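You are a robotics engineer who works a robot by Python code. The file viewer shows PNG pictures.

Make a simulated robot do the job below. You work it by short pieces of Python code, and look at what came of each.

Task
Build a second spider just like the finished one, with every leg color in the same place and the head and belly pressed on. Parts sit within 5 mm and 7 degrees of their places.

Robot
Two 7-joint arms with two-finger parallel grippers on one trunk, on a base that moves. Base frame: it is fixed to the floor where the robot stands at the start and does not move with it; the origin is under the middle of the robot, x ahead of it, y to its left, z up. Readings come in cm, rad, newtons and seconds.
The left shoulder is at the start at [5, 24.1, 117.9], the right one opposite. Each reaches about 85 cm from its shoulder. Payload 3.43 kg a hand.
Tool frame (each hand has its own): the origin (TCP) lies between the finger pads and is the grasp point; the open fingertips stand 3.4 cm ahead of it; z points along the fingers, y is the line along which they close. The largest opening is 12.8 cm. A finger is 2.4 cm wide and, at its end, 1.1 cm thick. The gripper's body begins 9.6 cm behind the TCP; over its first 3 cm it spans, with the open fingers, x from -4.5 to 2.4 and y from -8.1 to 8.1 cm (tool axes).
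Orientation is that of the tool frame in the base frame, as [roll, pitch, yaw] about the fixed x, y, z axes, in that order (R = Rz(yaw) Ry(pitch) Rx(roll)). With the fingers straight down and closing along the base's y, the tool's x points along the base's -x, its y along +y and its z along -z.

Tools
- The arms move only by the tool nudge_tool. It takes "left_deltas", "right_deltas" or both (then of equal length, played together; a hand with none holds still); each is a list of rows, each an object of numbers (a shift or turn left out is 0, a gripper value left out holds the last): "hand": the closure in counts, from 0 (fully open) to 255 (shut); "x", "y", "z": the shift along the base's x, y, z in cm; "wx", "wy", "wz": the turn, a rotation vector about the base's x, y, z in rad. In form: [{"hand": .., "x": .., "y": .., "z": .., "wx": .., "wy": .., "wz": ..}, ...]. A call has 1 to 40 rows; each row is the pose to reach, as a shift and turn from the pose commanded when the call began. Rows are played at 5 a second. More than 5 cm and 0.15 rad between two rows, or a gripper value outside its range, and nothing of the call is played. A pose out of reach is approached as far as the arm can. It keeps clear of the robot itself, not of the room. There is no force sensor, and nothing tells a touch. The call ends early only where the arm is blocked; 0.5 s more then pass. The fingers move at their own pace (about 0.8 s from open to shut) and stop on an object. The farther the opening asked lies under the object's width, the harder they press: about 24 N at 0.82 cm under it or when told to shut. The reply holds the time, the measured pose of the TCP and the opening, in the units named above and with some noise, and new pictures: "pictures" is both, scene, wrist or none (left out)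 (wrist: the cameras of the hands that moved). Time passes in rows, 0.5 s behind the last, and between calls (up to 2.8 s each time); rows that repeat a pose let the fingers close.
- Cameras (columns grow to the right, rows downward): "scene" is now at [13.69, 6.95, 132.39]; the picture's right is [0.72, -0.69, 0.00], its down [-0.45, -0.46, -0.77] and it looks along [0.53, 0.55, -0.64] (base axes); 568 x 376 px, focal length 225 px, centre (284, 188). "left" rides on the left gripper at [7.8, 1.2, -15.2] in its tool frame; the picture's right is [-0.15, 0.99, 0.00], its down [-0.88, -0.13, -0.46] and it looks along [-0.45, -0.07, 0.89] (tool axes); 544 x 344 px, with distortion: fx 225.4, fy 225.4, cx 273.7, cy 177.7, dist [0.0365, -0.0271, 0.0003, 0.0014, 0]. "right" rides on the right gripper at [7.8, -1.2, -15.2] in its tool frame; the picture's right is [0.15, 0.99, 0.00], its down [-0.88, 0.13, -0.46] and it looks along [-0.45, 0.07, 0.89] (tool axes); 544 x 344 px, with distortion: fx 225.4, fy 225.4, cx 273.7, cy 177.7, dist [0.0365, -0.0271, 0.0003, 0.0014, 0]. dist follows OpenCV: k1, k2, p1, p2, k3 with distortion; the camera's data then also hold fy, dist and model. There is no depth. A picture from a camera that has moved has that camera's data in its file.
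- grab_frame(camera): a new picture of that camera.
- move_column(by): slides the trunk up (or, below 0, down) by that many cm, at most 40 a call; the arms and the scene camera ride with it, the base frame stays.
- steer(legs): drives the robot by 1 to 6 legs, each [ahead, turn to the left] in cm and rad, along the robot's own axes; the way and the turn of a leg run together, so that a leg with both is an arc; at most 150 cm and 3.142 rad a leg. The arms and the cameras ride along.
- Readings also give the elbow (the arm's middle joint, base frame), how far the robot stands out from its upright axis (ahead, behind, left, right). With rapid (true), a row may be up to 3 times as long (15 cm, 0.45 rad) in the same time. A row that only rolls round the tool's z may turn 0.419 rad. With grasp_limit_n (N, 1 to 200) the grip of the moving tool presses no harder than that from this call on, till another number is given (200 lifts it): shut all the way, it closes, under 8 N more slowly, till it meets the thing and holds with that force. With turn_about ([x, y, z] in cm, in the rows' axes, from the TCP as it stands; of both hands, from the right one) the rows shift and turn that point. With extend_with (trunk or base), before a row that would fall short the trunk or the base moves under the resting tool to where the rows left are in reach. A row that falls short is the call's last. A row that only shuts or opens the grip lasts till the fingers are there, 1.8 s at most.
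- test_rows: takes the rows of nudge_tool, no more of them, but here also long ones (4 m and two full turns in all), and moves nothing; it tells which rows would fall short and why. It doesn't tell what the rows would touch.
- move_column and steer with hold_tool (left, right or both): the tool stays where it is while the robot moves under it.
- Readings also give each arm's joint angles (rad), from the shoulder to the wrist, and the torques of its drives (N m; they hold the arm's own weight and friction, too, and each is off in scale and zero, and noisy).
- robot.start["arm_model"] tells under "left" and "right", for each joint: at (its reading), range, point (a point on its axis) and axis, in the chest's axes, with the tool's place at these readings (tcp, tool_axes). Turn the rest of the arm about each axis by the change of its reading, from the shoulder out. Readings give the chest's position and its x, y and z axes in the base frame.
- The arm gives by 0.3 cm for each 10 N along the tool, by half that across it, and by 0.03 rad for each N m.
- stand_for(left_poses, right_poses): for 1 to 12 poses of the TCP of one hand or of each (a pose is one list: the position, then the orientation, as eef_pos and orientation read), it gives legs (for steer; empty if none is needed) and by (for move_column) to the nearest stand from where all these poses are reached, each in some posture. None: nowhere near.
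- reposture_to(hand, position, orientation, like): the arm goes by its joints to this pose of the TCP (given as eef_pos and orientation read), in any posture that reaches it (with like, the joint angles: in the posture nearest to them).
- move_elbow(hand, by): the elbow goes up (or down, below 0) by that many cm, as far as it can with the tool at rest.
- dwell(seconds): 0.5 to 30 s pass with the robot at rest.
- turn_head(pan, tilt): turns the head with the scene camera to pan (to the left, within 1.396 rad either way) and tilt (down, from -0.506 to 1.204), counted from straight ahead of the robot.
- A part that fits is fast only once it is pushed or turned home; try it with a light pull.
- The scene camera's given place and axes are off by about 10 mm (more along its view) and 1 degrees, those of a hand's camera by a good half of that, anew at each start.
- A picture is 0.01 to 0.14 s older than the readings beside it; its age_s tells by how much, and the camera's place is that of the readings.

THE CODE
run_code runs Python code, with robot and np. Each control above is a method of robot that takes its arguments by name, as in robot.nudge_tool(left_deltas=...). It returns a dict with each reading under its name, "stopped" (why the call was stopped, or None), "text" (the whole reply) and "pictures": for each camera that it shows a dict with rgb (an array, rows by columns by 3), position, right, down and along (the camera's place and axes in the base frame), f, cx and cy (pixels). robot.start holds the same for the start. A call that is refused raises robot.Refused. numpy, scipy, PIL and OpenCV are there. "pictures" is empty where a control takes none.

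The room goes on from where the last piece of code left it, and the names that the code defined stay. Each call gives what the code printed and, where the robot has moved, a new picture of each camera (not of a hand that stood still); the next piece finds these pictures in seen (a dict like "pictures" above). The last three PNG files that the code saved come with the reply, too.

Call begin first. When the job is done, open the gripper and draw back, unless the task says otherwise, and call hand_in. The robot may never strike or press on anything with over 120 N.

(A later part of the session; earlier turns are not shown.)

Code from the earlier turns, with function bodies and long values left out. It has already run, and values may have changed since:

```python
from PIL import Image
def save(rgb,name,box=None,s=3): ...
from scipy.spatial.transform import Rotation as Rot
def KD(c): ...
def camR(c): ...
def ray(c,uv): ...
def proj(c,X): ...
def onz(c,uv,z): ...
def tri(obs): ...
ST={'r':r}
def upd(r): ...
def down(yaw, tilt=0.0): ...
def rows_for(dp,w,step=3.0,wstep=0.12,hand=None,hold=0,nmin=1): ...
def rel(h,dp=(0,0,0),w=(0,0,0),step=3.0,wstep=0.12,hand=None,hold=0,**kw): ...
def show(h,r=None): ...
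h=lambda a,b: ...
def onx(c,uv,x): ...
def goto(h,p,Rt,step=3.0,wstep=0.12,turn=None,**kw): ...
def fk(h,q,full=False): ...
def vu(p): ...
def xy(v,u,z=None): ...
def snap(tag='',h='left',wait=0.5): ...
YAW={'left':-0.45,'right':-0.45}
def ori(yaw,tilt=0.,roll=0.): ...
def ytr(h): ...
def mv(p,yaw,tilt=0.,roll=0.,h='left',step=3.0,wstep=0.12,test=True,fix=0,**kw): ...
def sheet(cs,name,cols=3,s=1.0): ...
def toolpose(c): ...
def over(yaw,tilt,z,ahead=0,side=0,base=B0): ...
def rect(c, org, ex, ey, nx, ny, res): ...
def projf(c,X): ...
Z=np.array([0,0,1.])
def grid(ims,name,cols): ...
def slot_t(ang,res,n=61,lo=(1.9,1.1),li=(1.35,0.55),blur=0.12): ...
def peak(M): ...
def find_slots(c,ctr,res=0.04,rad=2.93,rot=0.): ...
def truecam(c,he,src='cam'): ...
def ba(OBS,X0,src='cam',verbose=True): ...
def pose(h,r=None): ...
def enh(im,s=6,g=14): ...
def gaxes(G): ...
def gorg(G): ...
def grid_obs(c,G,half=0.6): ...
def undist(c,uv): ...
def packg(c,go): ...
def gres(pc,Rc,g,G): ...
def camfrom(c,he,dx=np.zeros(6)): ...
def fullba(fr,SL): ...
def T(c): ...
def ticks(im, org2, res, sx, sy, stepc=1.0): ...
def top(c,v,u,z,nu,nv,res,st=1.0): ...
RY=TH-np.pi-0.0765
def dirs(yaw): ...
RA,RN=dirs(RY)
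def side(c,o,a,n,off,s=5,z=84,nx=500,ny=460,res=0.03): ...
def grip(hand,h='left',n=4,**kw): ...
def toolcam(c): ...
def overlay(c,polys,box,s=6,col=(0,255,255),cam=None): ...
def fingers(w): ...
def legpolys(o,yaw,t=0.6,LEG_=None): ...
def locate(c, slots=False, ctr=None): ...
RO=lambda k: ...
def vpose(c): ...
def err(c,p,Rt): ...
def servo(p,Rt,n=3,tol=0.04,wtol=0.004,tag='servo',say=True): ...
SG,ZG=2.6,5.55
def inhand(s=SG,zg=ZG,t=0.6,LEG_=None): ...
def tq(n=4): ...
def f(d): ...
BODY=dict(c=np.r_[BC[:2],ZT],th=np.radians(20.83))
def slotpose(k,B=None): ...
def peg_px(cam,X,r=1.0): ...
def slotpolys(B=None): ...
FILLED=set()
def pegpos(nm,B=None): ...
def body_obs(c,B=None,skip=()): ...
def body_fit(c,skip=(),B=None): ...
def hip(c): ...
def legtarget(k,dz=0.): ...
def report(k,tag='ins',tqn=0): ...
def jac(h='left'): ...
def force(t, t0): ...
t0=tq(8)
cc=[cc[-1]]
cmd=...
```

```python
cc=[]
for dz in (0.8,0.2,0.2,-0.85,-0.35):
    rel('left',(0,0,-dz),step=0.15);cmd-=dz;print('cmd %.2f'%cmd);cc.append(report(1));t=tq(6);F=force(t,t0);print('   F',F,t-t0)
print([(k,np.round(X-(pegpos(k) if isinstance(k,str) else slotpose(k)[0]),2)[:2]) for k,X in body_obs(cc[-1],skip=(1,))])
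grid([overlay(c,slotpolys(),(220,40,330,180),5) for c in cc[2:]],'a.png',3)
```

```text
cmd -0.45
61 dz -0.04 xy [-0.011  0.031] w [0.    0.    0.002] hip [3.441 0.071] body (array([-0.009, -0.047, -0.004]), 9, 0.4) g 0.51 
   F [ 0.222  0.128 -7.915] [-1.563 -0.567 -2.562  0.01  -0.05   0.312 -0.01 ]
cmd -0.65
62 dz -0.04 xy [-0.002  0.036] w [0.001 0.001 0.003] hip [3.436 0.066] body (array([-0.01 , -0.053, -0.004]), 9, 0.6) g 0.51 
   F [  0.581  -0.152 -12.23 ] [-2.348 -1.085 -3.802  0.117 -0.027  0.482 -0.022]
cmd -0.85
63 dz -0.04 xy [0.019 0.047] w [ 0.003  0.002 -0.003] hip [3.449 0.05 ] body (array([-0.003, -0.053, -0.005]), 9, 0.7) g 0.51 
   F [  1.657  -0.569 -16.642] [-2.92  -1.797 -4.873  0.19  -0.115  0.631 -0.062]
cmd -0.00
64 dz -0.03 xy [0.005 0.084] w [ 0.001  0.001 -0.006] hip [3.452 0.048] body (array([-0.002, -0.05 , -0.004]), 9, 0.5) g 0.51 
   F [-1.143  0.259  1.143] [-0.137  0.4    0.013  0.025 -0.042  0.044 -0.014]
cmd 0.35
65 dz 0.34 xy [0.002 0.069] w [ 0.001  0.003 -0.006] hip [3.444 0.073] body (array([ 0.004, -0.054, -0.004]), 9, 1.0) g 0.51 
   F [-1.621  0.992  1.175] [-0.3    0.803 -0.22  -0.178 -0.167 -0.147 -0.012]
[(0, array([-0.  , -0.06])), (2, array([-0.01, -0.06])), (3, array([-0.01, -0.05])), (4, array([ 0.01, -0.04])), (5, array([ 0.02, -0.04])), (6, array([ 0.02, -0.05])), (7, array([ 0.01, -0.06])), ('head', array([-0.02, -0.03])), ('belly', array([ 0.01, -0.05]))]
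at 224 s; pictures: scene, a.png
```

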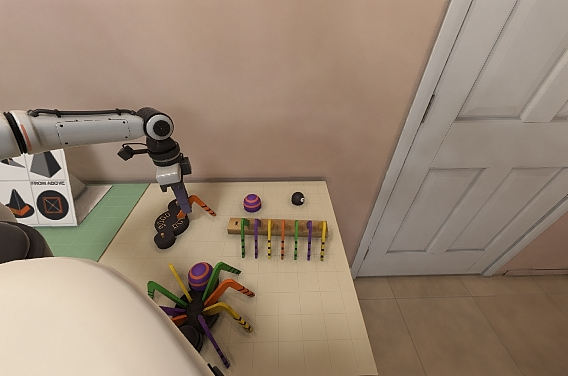

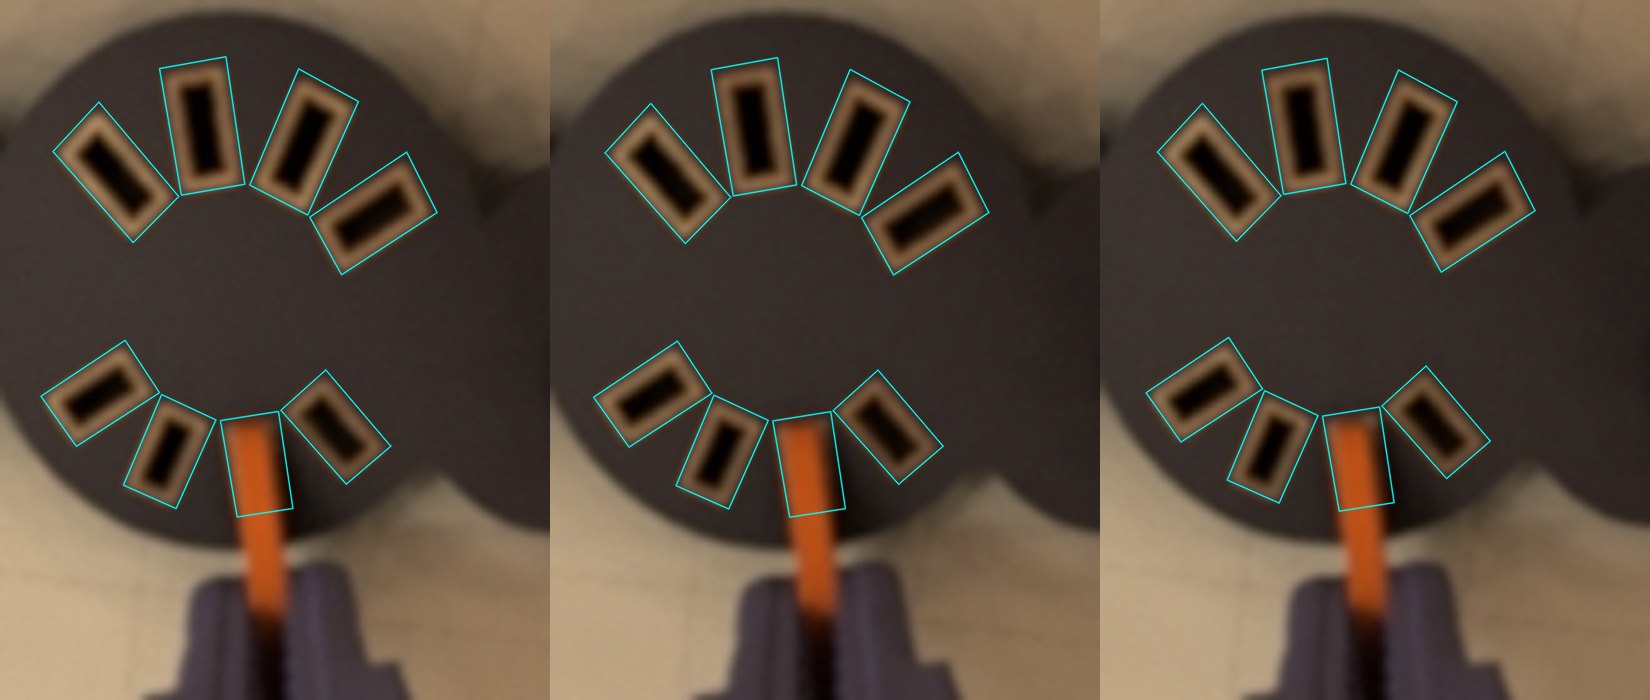

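```python
rel('left',(0,0,-0.75),step=0.15,hold=2);report(1);print(force(tq(4),t0))
rel('left',(0,0,0.33),step=0.15,hold=1)
print(grip(228,n=5))
rel('left',(0,0,7),step=1.0)
FILLED.add(1)
c=snap('after');locate(c);bf=body_fit(c);print(bf)
def body_update(bf):
    BODY['c']=BODY['c']+[bf[0][0],bf[0][1],0];BODY['th']+=bf[0][2]
body_update(bf)
def placed(k,B=None):
    o,y=slotpose(k,B);return legpolys(o-dirs(y)[0]*0.18,y)
LEG=np.array([(-0.72,0),(-0.72,0.45),(4.2,6.9),(5.1,7.33),(6.05,6.9),(10.0,-2.35),(9.1,-2.35),(5.2,5.35),(1.2,0),(-0.72,0)])
p,y=legtarget(1,12);mv(p,y)
mv(xy(74,42,98),RY)
c2_=snap('after');locate(c2_)
grid([overlay(c,placed(1),(190,50,350,230),5),overlay(c2_,placed(1),(130,30,290,210),5)],'a.png',2)
```

```text
66 dz -0.04 xy [-0.051  0.055] w [ 0.003  0.003 -0.006] hip [3.446 0.044] body (array([ 0.004,  0.014, -0.002]), 9, 0.4) g 0.51 
[-0.691  0.36  -5.69 ]
1.32
(array([ 0.004,  0.021, -0.002]), [0, 2, 3, 4, 5, 6, 7, 'head', 'belly'], 0.6870223614536524)
at 237 s; pictures: scene, left, a.png
```

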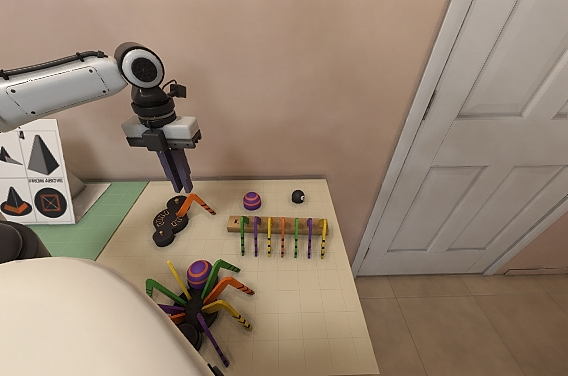

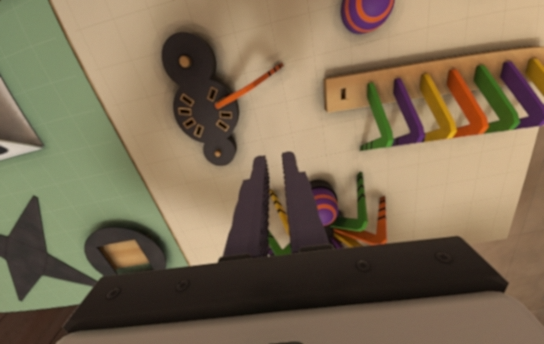

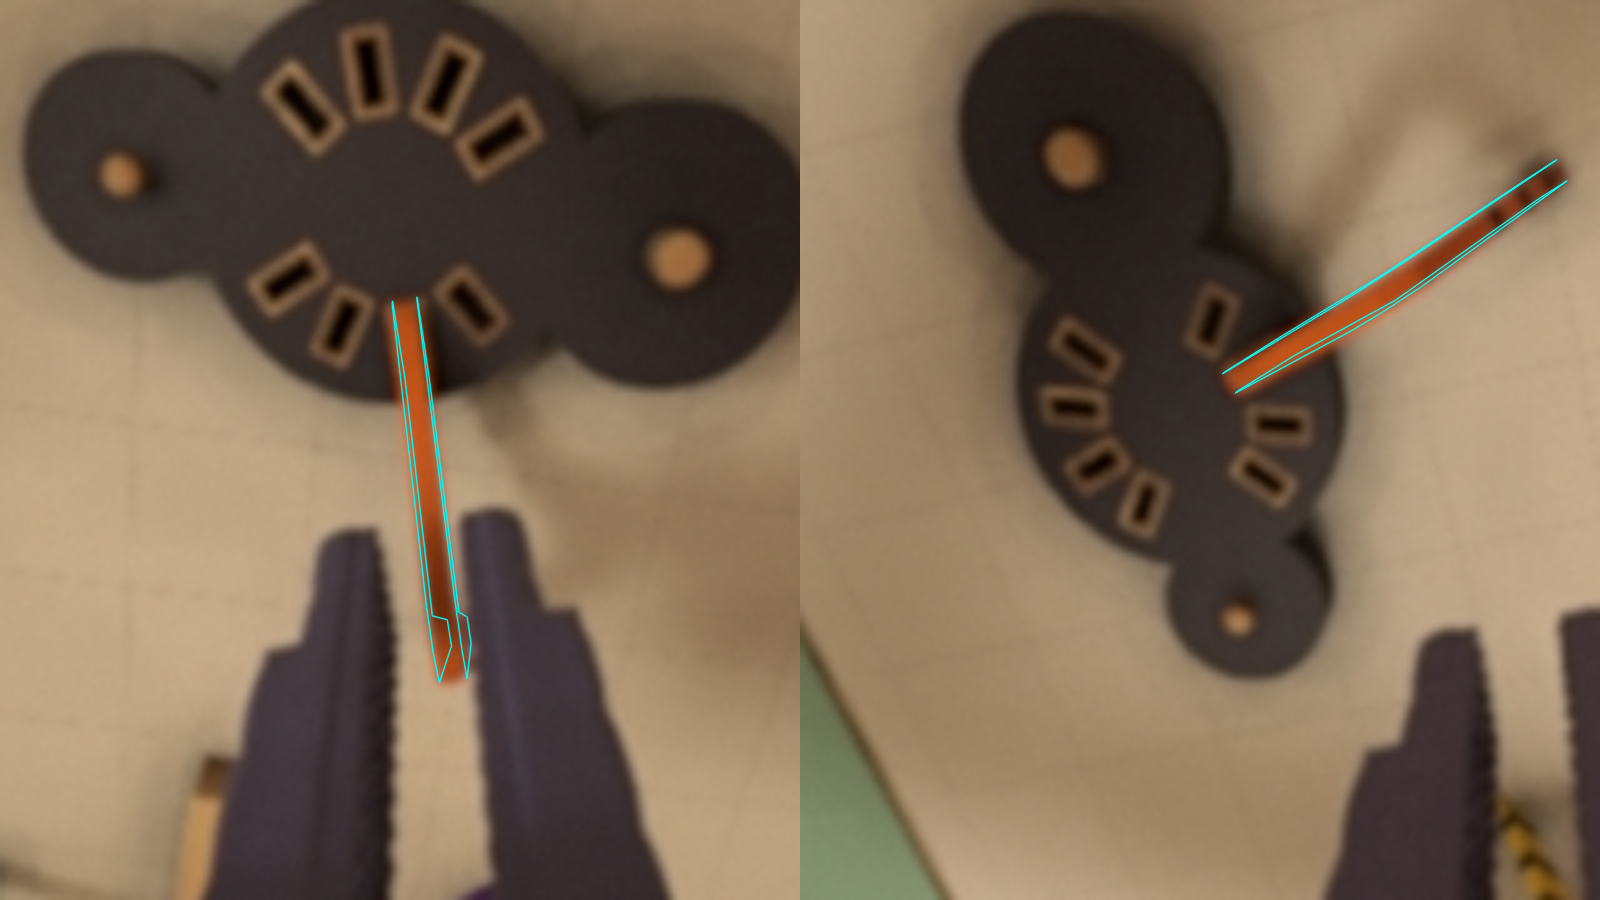

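```python
def pick(kr):
    tgt=RO(kr)+RA*SG+Z*ZG
    p0,_=pose('left')
    if p0[2]<97: assert mv(np.r_[p0[:2],98],YAW['left'])
    grip(225,n=2)
    assert mv(tgt+Z*12,RY)
    assert mv(tgt+Z*6.3,RY,step=2)
    ch=servo(tgt+Z*6.3,ori(RY),2,tol=0.08,wtol=0.008,say=False)
    ims=[overlay(ch,sum([legpolys(RO(k),RY) for k in range(kr,min(8,kr+2))],[]),(230,80,340,250),4)]
    print('hover',err(ch,tgt+Z*6.3,ori(RY)))
    t0=tq(2)
    rel('left',(0,0,-3.3),step=0.8)
    servo(tgt+Z*3,ori(RY),1,tol=0.1,wtol=0.01,say=False)
    rel('left',(0,0,-3.0),step=0.8)
    c=servo(tgt,ori(RY),4,tol=0.05,wtol=0.008,say=False);e=err(c,tgt,ori(RY));print('at grasp',e)
    ims.append(overlay(c,legpolys(RO(kr),RY),(230,80,340,250),4))
    assert np.linalg.norm(e[0])<0.15
    w=grip(255,n=6);c=snap('grip');locate(c);dp,wv=err(c,tgt,ori(RY))
    p,Rv=vpose(c);HELD['o']=Rv.inv().apply(RO(kr)+RA*0.18-p);HELD['R']=Rv.inv()*ori(RY)
    print('width',w,'tab in tool',HELD['o'],HELD['R'].as_rotvec());assert 0.4<w<0.65
    rel('left',(0,0,2.0),step=0.4);rel('left',(0,0,10),step=2)
    c=snap('lifted');print('hip',hip(c),c['w'])
    ims.append(overlay(c,inhand(),(230,80,340,250),4,cam=toolcam(c)))
    return ims
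HELD={}
def legtarget(k,dz=0.):
    o,y=slotpose(k);return o-ori(y).apply(HELD['o'])+Z*dz,y
def place(k):
    p,y=legtarget(k,12)
    assert mv(p,y)
    p,y=legtarget(k,9.5);assert mv(p,y,step=2)
    c=servo(p,ori(y),1,tol=0.1,wtol=0.008,say=False);bf=body_fit(c,(k,));print('body',bf)
    assert bf is not None and np.linalg.norm(bf[0][:2])<0.3 and abs(bf[0][2])<0.03
    rel('left',(0,0,-7.3),step=1.0)
    c=snap();locate(c);bf=body_fit(c,(k,));print('body',bf)
    if len(bf[1])>=2 and bf[2]<3: body_update(bf)
    p,y=legtarget(k,2.0)
    c=servo(p,ori(y),5,tol=0.05,wtol=0.007,say=False);dp,w=err(c,p,ori(y));print('above',dp,w,hip(c));show('left')
    ims=[overlay(c,slotpolys(),(230,80,340,250),4)]
    assert np.linalg.norm(dp[:2])<0.12
    t0=tq(4);cmd=2.0-dp[2]
    for goal in (0.9,0.3,-0.4):
        rel('left',(0,0,goal-cmd),step=0.2,hold=1);cmd=goal
        c=report(k);F=force(tq(4),t0);print('   cmd',cmd,'F',F)
        if goal>0 and (abs(F[2])>5 or -err(c,legtarget(k)[0],ori(y))[0][2]-goal>0.25):
            print('RESISTANCE');return ims+[overlay(c,slotpolys(),(230,80,340,250),4)]
    dz=-err(c,legtarget(k)[0],ori(y))[0][2]
    ims.append(overlay(c,slotpolys(),(230,80,340,250),4))
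    if dz>0.1: print('NOT HOME');return ims
    rel('left',(0,0,0.33),step=0.17,hold=1)
    print('open',grip(228,n=5))
    rel('left',(0,0,7),step=1.0);FILLED.add(k)
    c=snap('after');locate(c);bf=body_fit(c);print('body',bf)
    if bf is not None and bf[2]<3: body_update(bf)
    ims.append(overlay(c,sum([placed(j) for j in FILLED if not isinstance(j,str)],[]),(165,20,385,250),680/230))
    rel('left',(0,0,5),step=2.5)
    return ims
def strip(ims,name):
    H=max(i.shape[0] for i in ims)
    Image.fromarray(np.hstack([np.pad(i,((0,H-i.shape[0]),(0,4),(0,0))) for i in ims])).save(name)
strip(pick(1),'a.png')
```

```text
hover (array([ 0.035, -0.071,  0.008]), array([-0.005,  0.005,  0.003]))
at grasp (array([ 0.015, -0.027,  0.003]), array([0.003, 0.006, 0.002]))
width 0.53 tab in tool [ 2.391 -0.057  5.558] [ 0.004 -0.005 -0.002]
hip [3.287 0.015] 0.53
at 257 s; pictures: scene, left, a.png
```

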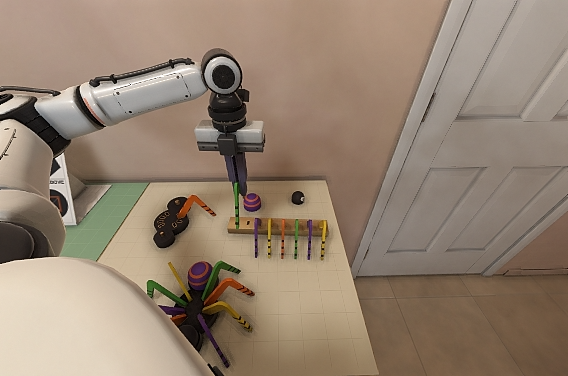

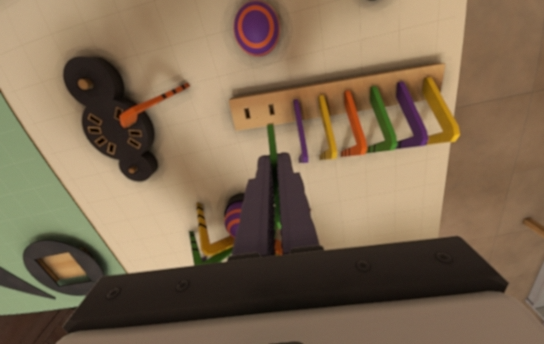

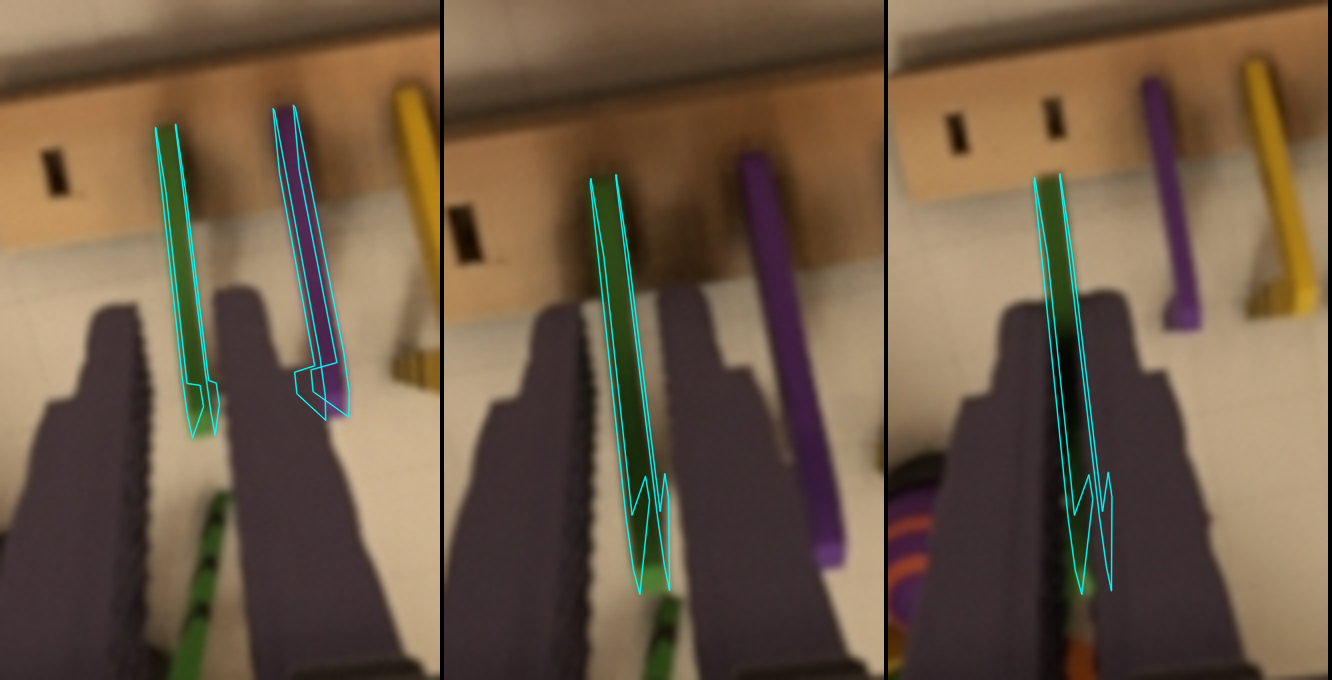

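```python
_pick=pick
def pick(kr):
    ims=_pick(kr);HELD['o'][1]=0;return ims
HELD['o'][1]=0
strip(place(0),'a.png')
```

```text
body (array([ 0.004, -0.001,  0.001]), [2, 3, 4, 5, 6, 7, 'head', 'belly'], 0.8726708937073132)
body (array([0.003, 0.001, 0.   ]), [2, 3, 4, 5, 6, 7, 'head', 'belly'], 0.5704567473548158)
above [0.021 0.033 0.026] [-0.003  0.002  0.001] [ 3.375 -0.05 ]
left [59.44 74.26 88.02] [3.138 0.002 2.802] w 0.53 q [ 1.114  1.805 -1.365  1.6    1.667 -1.33  -0.093] elb [30.89, 78.95, 118.51]
88 dz 0.92 xy [-0.047 -0.051] w [ 0.002  0.002 -0.001] hip [ 3.359 -0.025] body (array([-0.012,  0.05 ,  0.002]), 8, 0.6) g 0.53 
   cmd 0.9 F [-0.66   0.454  0.408]
89 dz 0.36 xy [-0.006 -0.054] w [ 0.002  0.001 -0.001] hip [3.377 0.004] body (array([-0.009,  0.053,  0.003]), 8, 0.7) g 0.53 
   cmd 0.3 F [-0.823  0.453  0.874]
90 dz -0.03 xy [-0.019  0.013] w [ 0.004 -0.002 -0.001] hip [ 3.454 -0.02 ] body (array([-0.007,  0.051,  0.003]), 8, 0.4) g 0.53 
   cmd -0.4 F [-0.796  0.214 -5.132]
open 1.32
body (array([-0.007,  0.052,  0.004]), [2, 3, 4, 5, 6, 7, 'head', 'belly'], 0.7824177758022207)
at 291 s; pictures: scene, left, a.png
```

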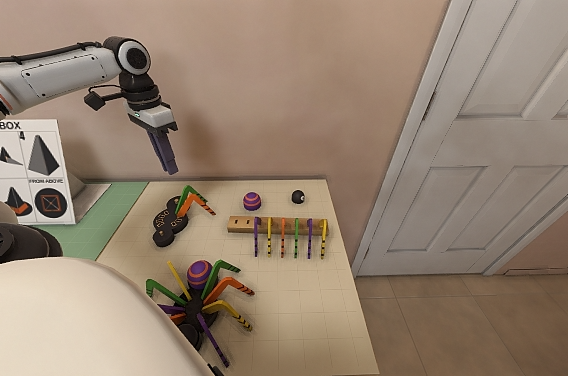

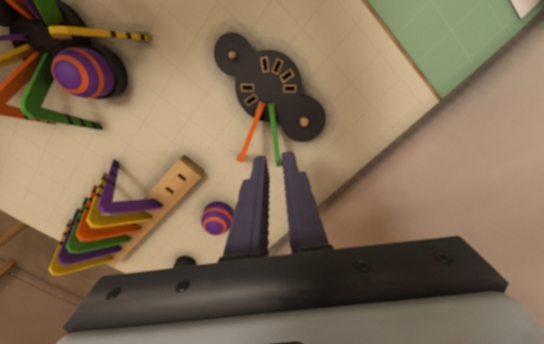

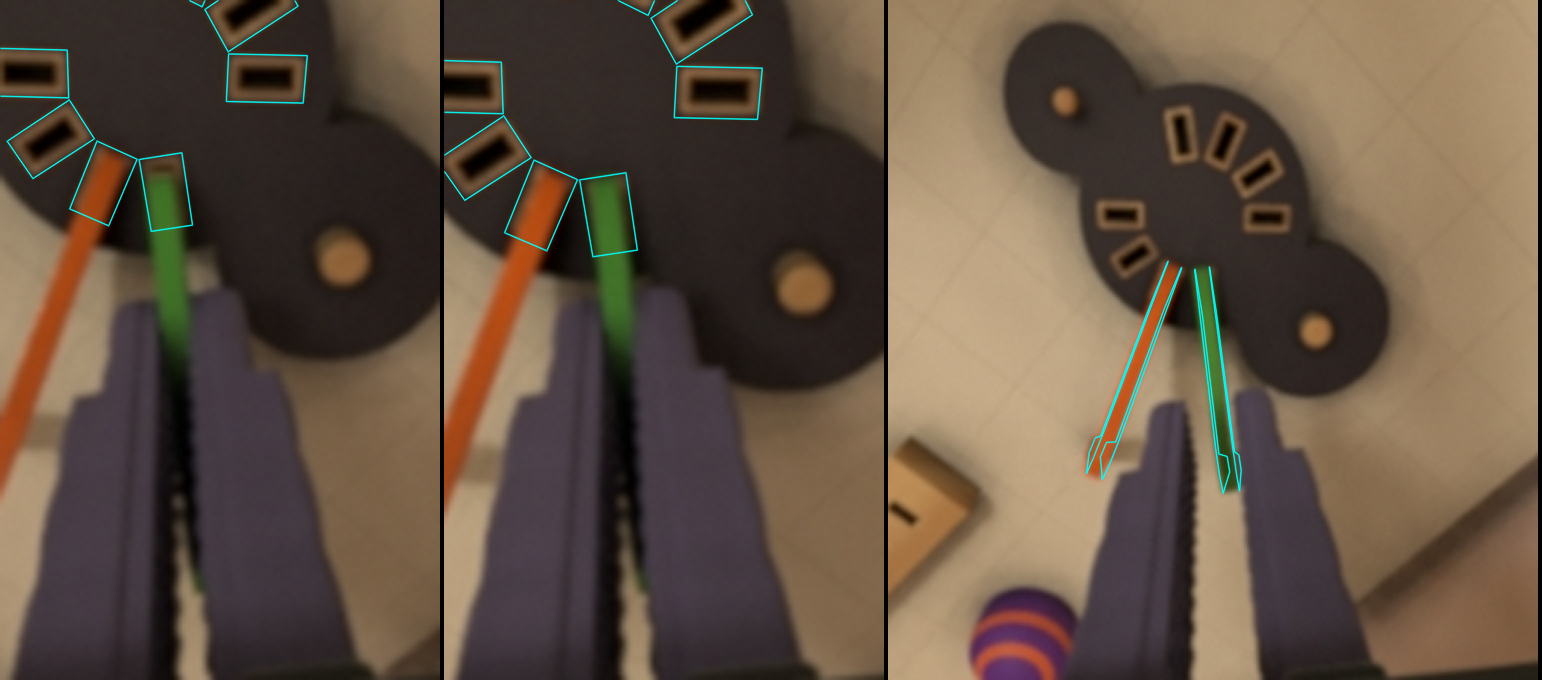

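```python
strip(pick(2),'a.png')
strip(place(5),'b.png')
```

```text
hover (array([ 0.066,  0.026, -0.002]), array([-0.001,  0.004, -0.002]))
at grasp (array([ 0.003, -0.049, -0.009]), array([-0.001,  0.004,  0.006]))
width 0.52 tab in tool [2.382 0.038 5.571] [ 0.    -0.004 -0.005]
hip [3.287 0.007] 0.52
body (array([-0.016,  0.002, -0.   ]), [2, 3, 4, 6, 7, 'head', 'belly'], 1.0003626534498267)
body (array([-0.01 ,  0.001, -0.001]), [2, 3, 4, 6, 7, 'head', 'belly'], 1.231123983808402)
above [0.045 0.011 0.013] [-0.004  0.004  0.   ] [ 3.327 -0.084]
left [51.05 80.23 88.01] [-3.136  0.001 -0.908] w 0.52 q [ 1.068  2.08  -1.499  1.73   1.758 -1.168  2.304] elb [22.96, 79.79, 122.7]
112 dz 0.84 xy [-0.013 -0.   ] w [-0.006  0.002 -0.001] hip [ 3.256 -0.072] body (array([0.003, 0.001, 0.001]), 6, 1.3) g 0.52 
   cmd 0.9 F [-0.188  0.087  0.054]
113 dz 0.32 xy [-0.026  0.005] w [-0.006  0.001 -0.   ] hip [ 3.36  -0.044] body (array([ 0.01 , -0.009,  0.002]), 6, 0.7) g 0.52 
   cmd 0.3 F [-0.28  -0.167  0.498]
114 dz -0.04 xy [-0.014 -0.025] w [-0.008 -0.001  0.001] hip [ 3.363 -0.017] body (array([ 0.01 , -0.009,  0.001]), 6, 0.7) g 0.52 
   cmd -0.4 F [ 0.65  -1.224 -8.888]
open 1.34
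body (array([ 0.036, -0.013, -0.001]), [2, 3, 4, 7, 'head', 'belly'], 0.6469203332708655)
at 354 s; pictures: scene, left, a.png, b.png
```

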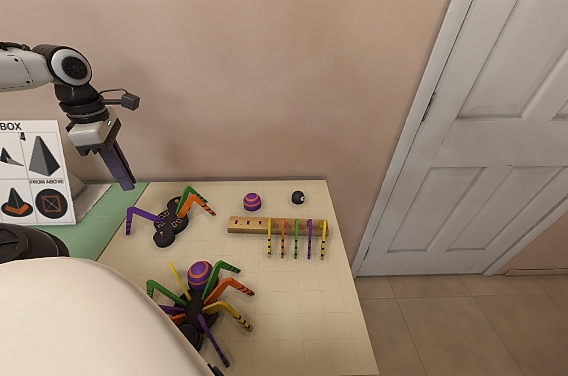

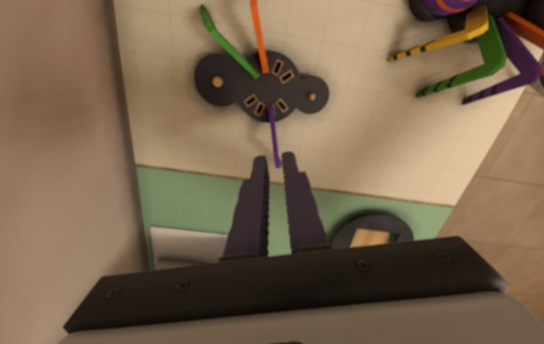

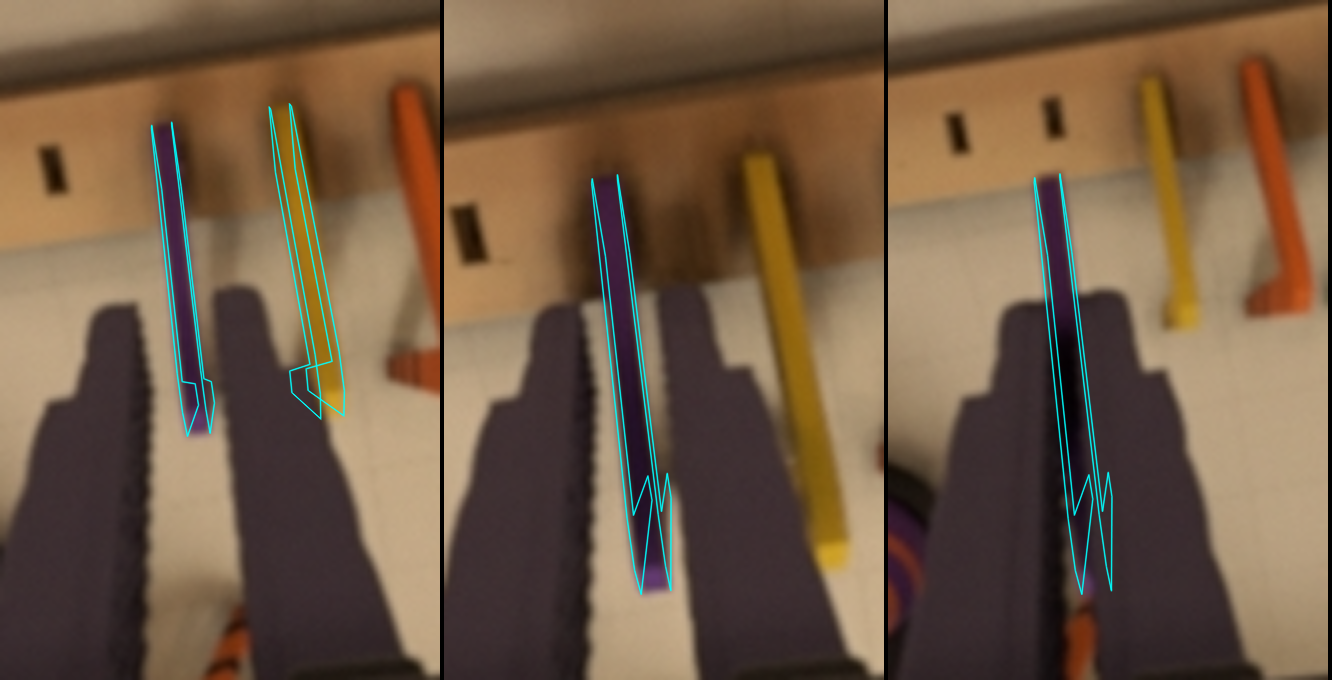

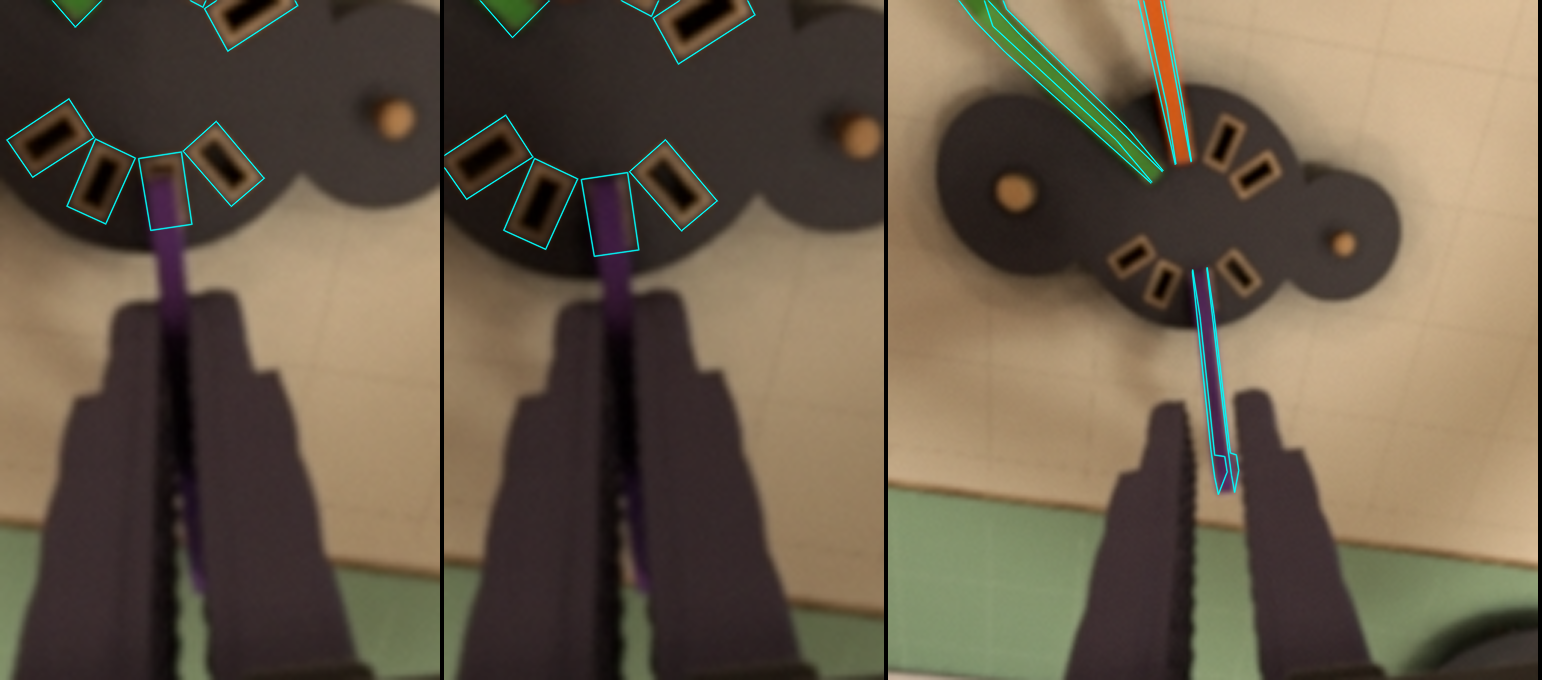

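```python
strip(pick(3),'a.png')
strip(place(2),'b.png')
```

```text
hover (array([-0.104,  0.035, -0.038]), array([ 0.003, -0.003, -0.004]))
at grasp (array([0.021, 0.061, 0.043]), array([-0.002,  0.001, -0.001]))
width 0.51 tab in tool [ 2.453 -0.041  5.509] [-0.002 -0.002  0.001]
hip [3.433 0.026] 0.51
body (array([ 0.014, -0.003, -0.   ]), [3, 4, 7, 'head', 'belly'], 1.4928577922783386)
body (array([ 0.012, -0.001,  0.   ]), [3, 4, 7, 'head', 'belly'], 1.23315657502161)
above [-0.016  0.038 -0.044] [ 0.003 -0.004 -0.003] [3.666 0.139]
left [54.85 70.65 88.04] [-3.138  0.001  1.64 ] w 0.51 q [ 1.052  1.913 -1.37   1.854  1.66  -1.25  -1.108] elb [27.96, 79.96, 120.94]
137 dz 0.89 xy [-0.042  0.038] w [-0.002  0.004  0.002] hip [3.486 0.076] body (array([-0.012,  0.02 , -0.002]), 5, 1.2) g 0.51 
   cmd 0.9 F [-1.264  0.381  0.701]
138 dz 0.26 xy [-0.041 -0.08 ] w [-0.007 -0.005  0.003] hip [3.498 0.082] body (array([ 0.009,  0.079, -0.001]), 5, 0.9) g 0.51 
   cmd 0.3 F [ 0.013 -0.134  1.564]
139 dz -0.03 xy [-0.016 -0.08 ] w [-0.003  0.     0.003] hip [3.489 0.092] body (array([ 0.028,  0.079, -0.   ]), 5, 1.3) g 0.51 
   cmd -0.4 F [-0.128 -0.711 -4.672]
open 1.3
body (array([0.043, 0.05 , 0.006]), [3, 4, 7, 'head', 'belly'], 0.9452007819784096)
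at 417 s; pictures: scene, left, a.png, b.png
```

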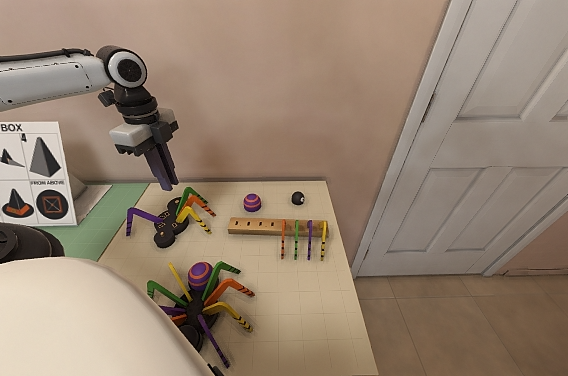

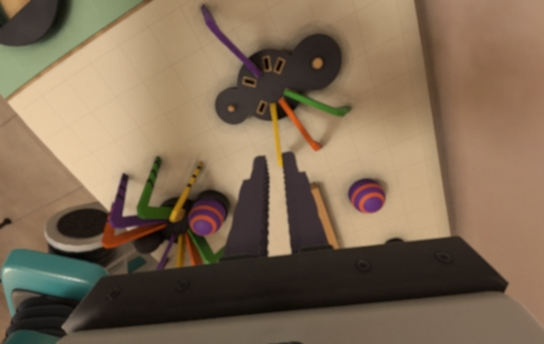

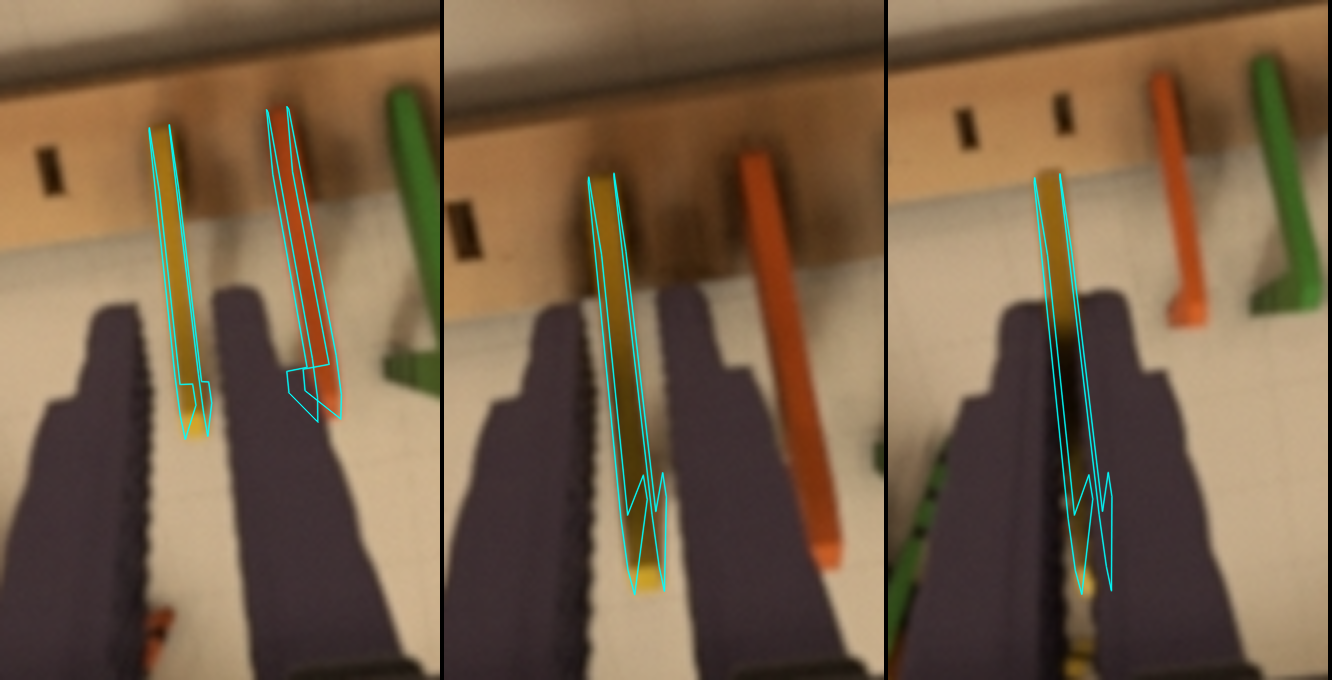

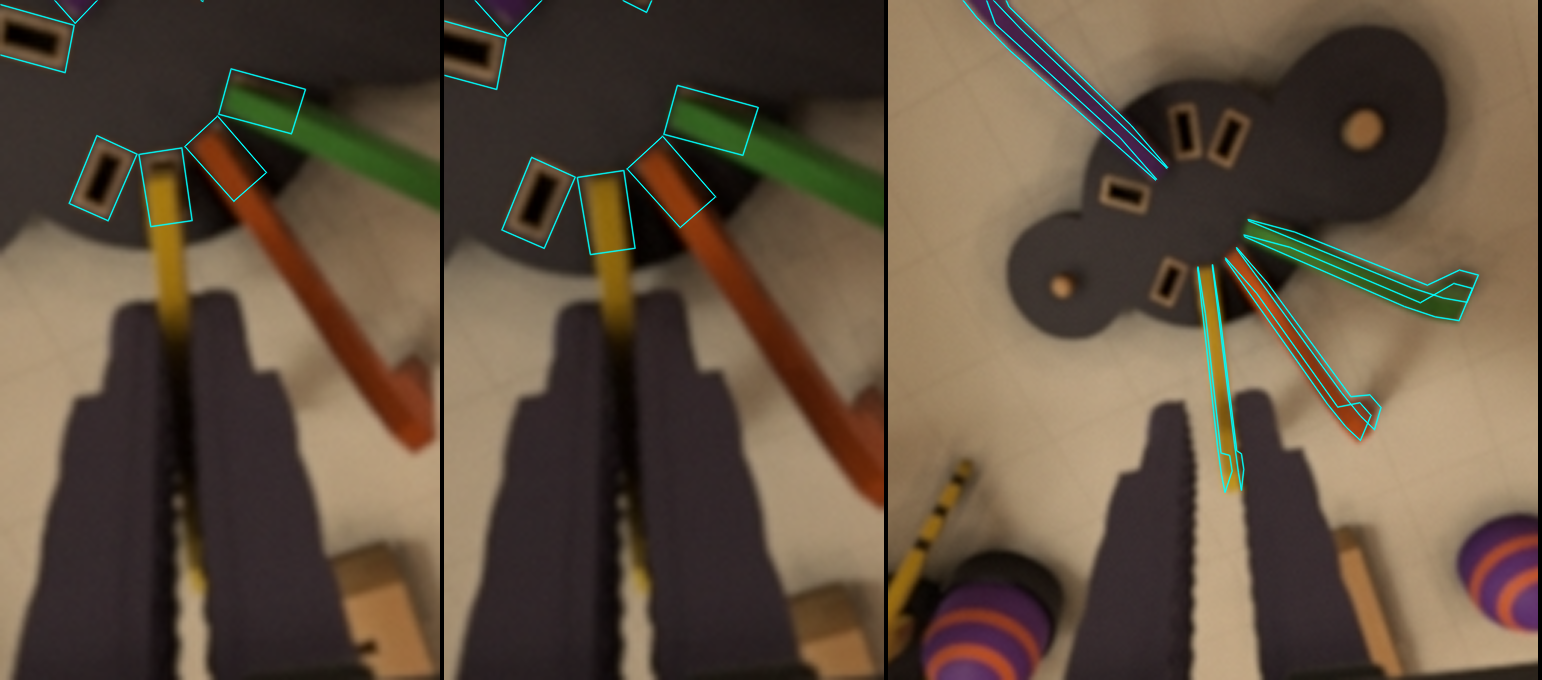

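```python
strip(pick(4),'a.png')
p,y=legtarget(4,12);print(p,y)
assert mv(p,y-0.5);show('left')
print(robot.test_rows(left_deltas=rows_for([0,0,0],[0,0,0.5])+[dict(z=-2.0*i,wz=0.5) for i in range(1,7)]+[dict(z=-12.5,wz=0.55)])['text'])
```

```text
hover (array([-0.037,  0.043,  0.056]), array([ 0.004, -0.003,  0.   ]))
at grasp (array([ 0.026, -0.039, -0.025]), array([-0.003, -0.007,  0.   ]))
width 0.54 tab in tool [2.473 0.069 5.568] [-0.005  0.005 -0.   ]
hip [3.406 0.027] 0.54
[49.46  77.823 98.018] 2.813708752101666
left [49.55 77.75 97.99] [ 3.14   0.002 -0.825] w 0.54 q [ 1.038  2.215 -1.201  1.847  1.854 -1.424  2.436] elb [19.93, 79.06, 125.69]
every row is in reach
at 451 s; pictures: scene, left, a.png
```

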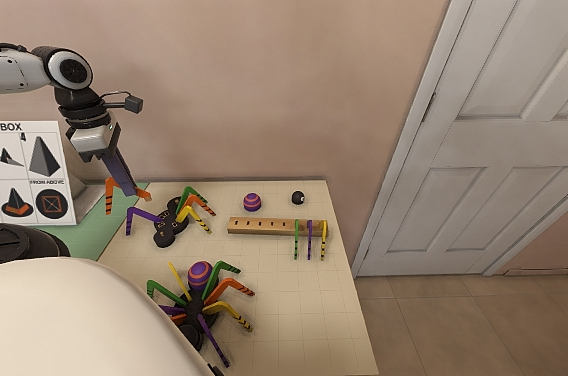

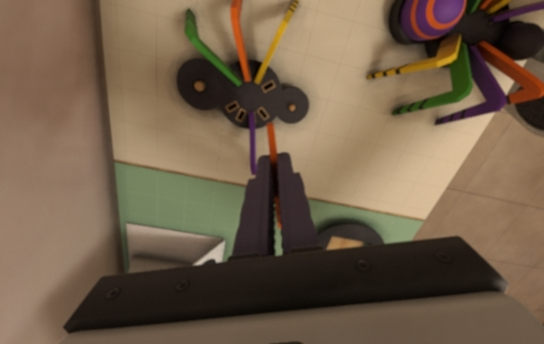

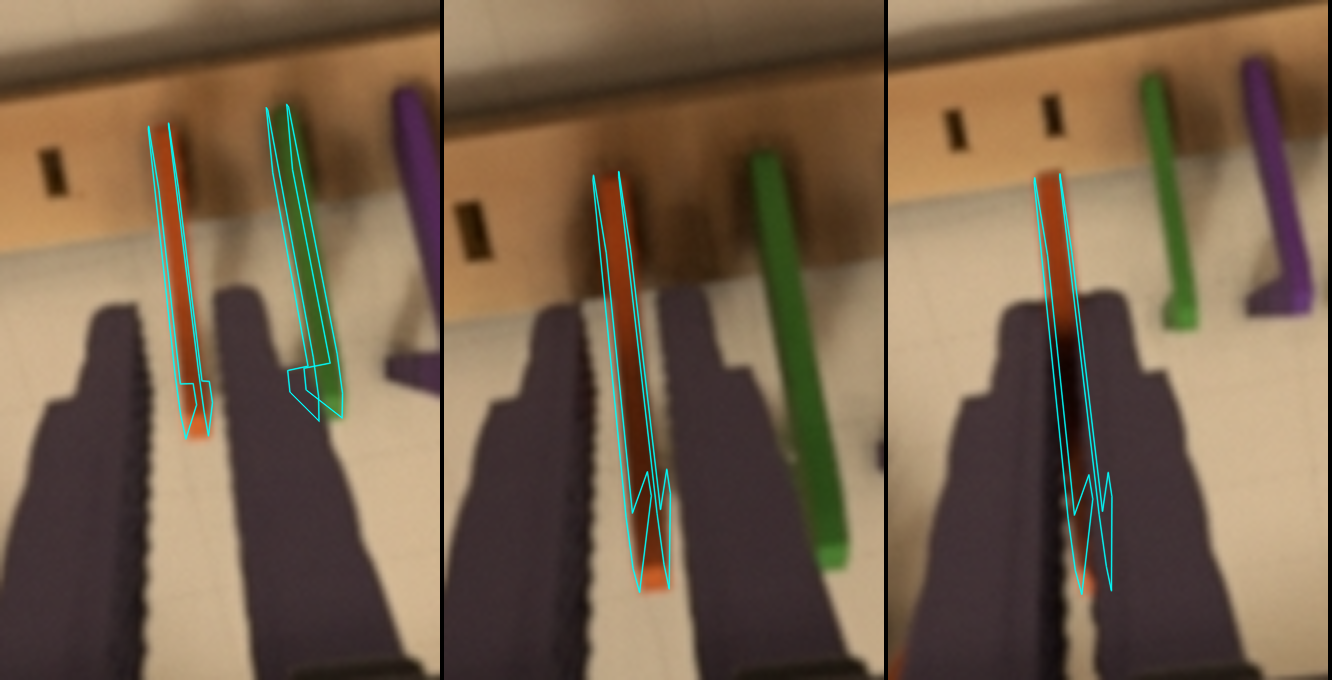

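```python
strip(place(4),'b.png')
```

```text
body (array([-0.01 , -0.01 , -0.002]), [3, 7, 'head', 'belly'], 0.8199483049812292)
body (array([-0.012, -0.002, -0.003]), [3, 6, 7, 'head', 'belly'], 0.8870865041681479)
above [-0.014  0.014 -0.016] [ 0.001 -0.005  0.002] [ 3.663 -0.176]
left [49.4  77.84 88.07] [ 3.14   0.001 -0.334] w 0.54 q [ 0.997  2.126 -1.468  1.847  1.768 -1.122  2.951] elb [22.4, 79.83, 124.26]
158 dz 0.90 xy [-0.057  0.012] w [ 0.003  0.004 -0.002] hip [ 3.494 -0.181] body (array([0.007, 0.003, 0.002]), 5, 1.1) g 0.54 
   cmd 0.9 F [-0.564 -0.278  0.44 ]
159 dz 0.34 xy [-0.022  0.005] w [ 0.002  0.004 -0.002] hip [ 3.537 -0.158] body (array([ 0.011, -0.001,  0.003]), 5, 1.1) g 0.54 
   cmd 0.3 F [-0.544 -0.401  0.099]
160 dz -0.03 xy [-0.038 -0.017] w [ 0.002  0.007 -0.001] hip [ 3.526 -0.195] body (array([-0.   , -0.017,  0.006]), 5, 1.2) g 0.54 
   cmd -0.4 F [-0.435 -0.118 -6.36 ]
open 1.3
body (array([-0.038, -0.042,  0.007]), [3, 6, 7, 'head', 'belly'], 1.2121742247207599)
at 478 s; pictures: scene, left, b.png
```

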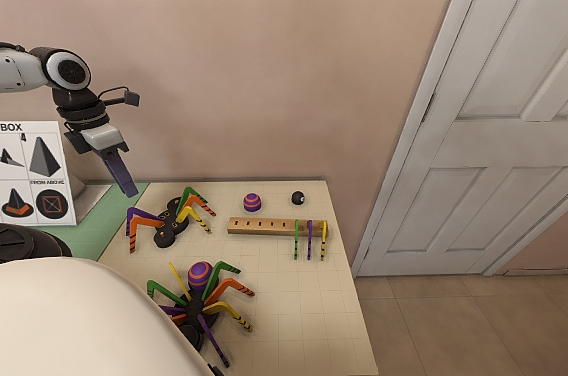

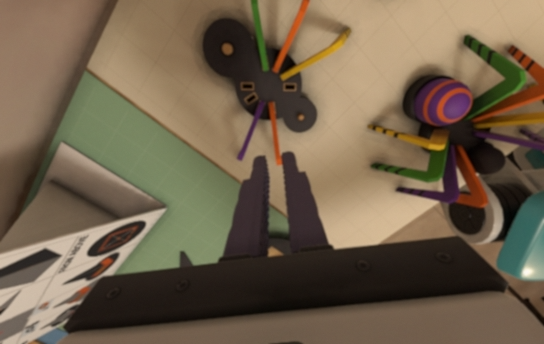

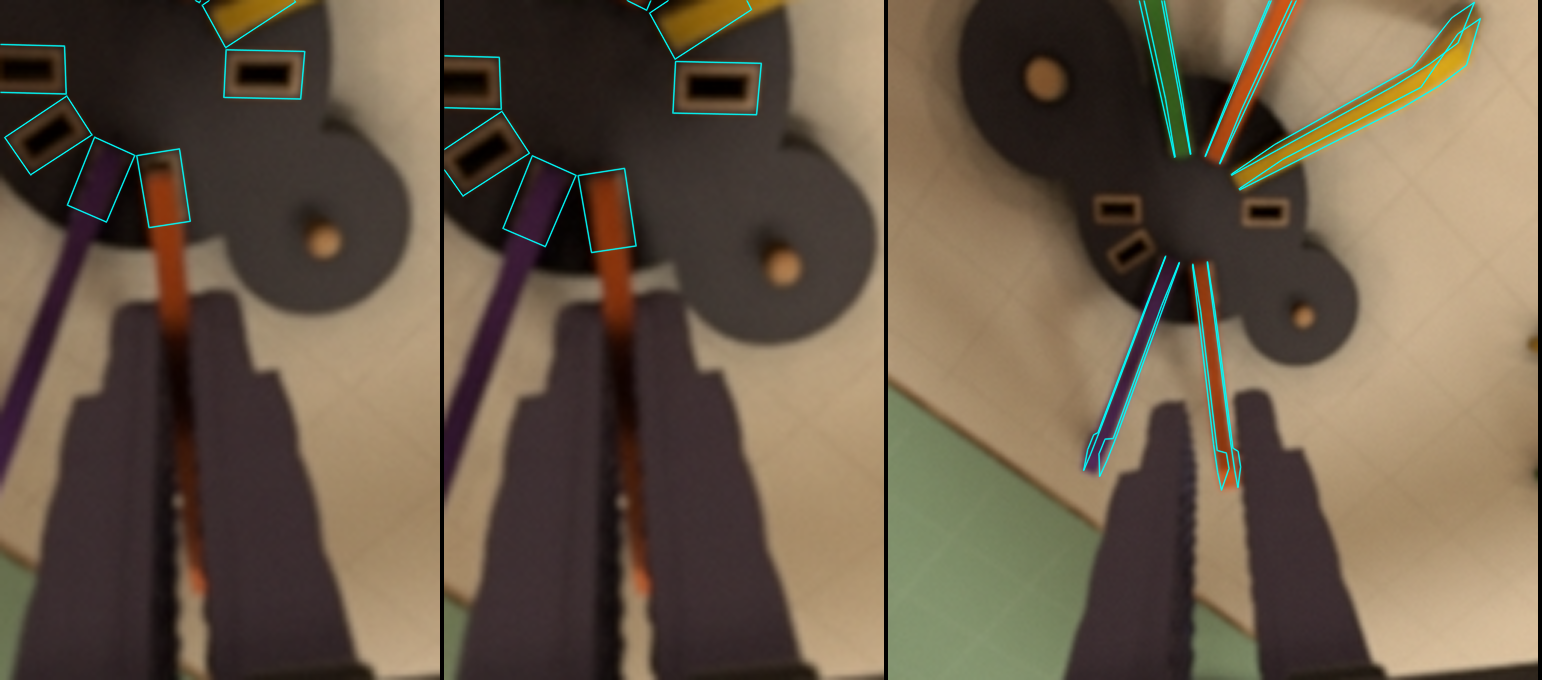

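```python
strip(pick(5),'a.png')
strip(place(6),'b.png')
```

```text
hover (array([-0.046, -0.02 ,  0.036]), array([ 0.001,  0.002, -0.   ]))
at grasp (array([ 0.035, -0.002,  0.033]), array([0.001, 0.002, 0.   ]))
width 0.48 tab in tool [2.398 0.014 5.498] [ 0.003  0.007 -0.   ]
hip [3.159 0.018] 0.48
body (array([-0.009,  0.   , -0.   ]), [3, 7, 'head', 'belly'], 0.9400832276279896)
body (array([-0.017,  0.007, -0.   ]), [3, 'head', 'belly'], 0.9335729693778679)
above [0.036 0.023 0.01 ] [ 0.005 -0.001 -0.001] [ 3.234 -0.015]
left [54.01 81.43 88.  ] [ 3.141 -0.004 -1.493] w 0.48 q [ 1.157  1.986 -1.504  1.585  1.744 -1.258  1.676] elb [25.51, 80.41, 120.76]
179 dz 0.87 xy [-0.009  0.058] w [ 0.003 -0.005 -0.   ] hip [ 3.184 -0.027] body (array([-0.026,  0.047, -0.003]), 3, 0.2) g 0.48 
   cmd 0.9 F [ 0.845  0.653 -0.281]
180 dz 0.26 xy [-0.093  0.045] w [ 0.001 -0.002  0.001] hip [ 3.248 -0.011] body (array([-0.017,  0.046, -0.001]), 4, 1.0) g 0.48 
   cmd 0.3 F [-0.073 -0.247  0.083]
181 dz -0.01 xy [-0.097  0.045] w [-0.     0.005  0.   ] hip [ 3.242 -0.007] body (array([-0.02 ,  0.036, -0.001]), 4, 1.1) g 0.48 
   cmd -0.4 F [-0.447  1.625 -6.688]
open 1.36
body (array([-0.019,  0.054, -0.002]), [3, 7, 'head', 'belly'], 0.8036455219510685)
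at 543 s; pictures: scene, left, a.png, b.png
```

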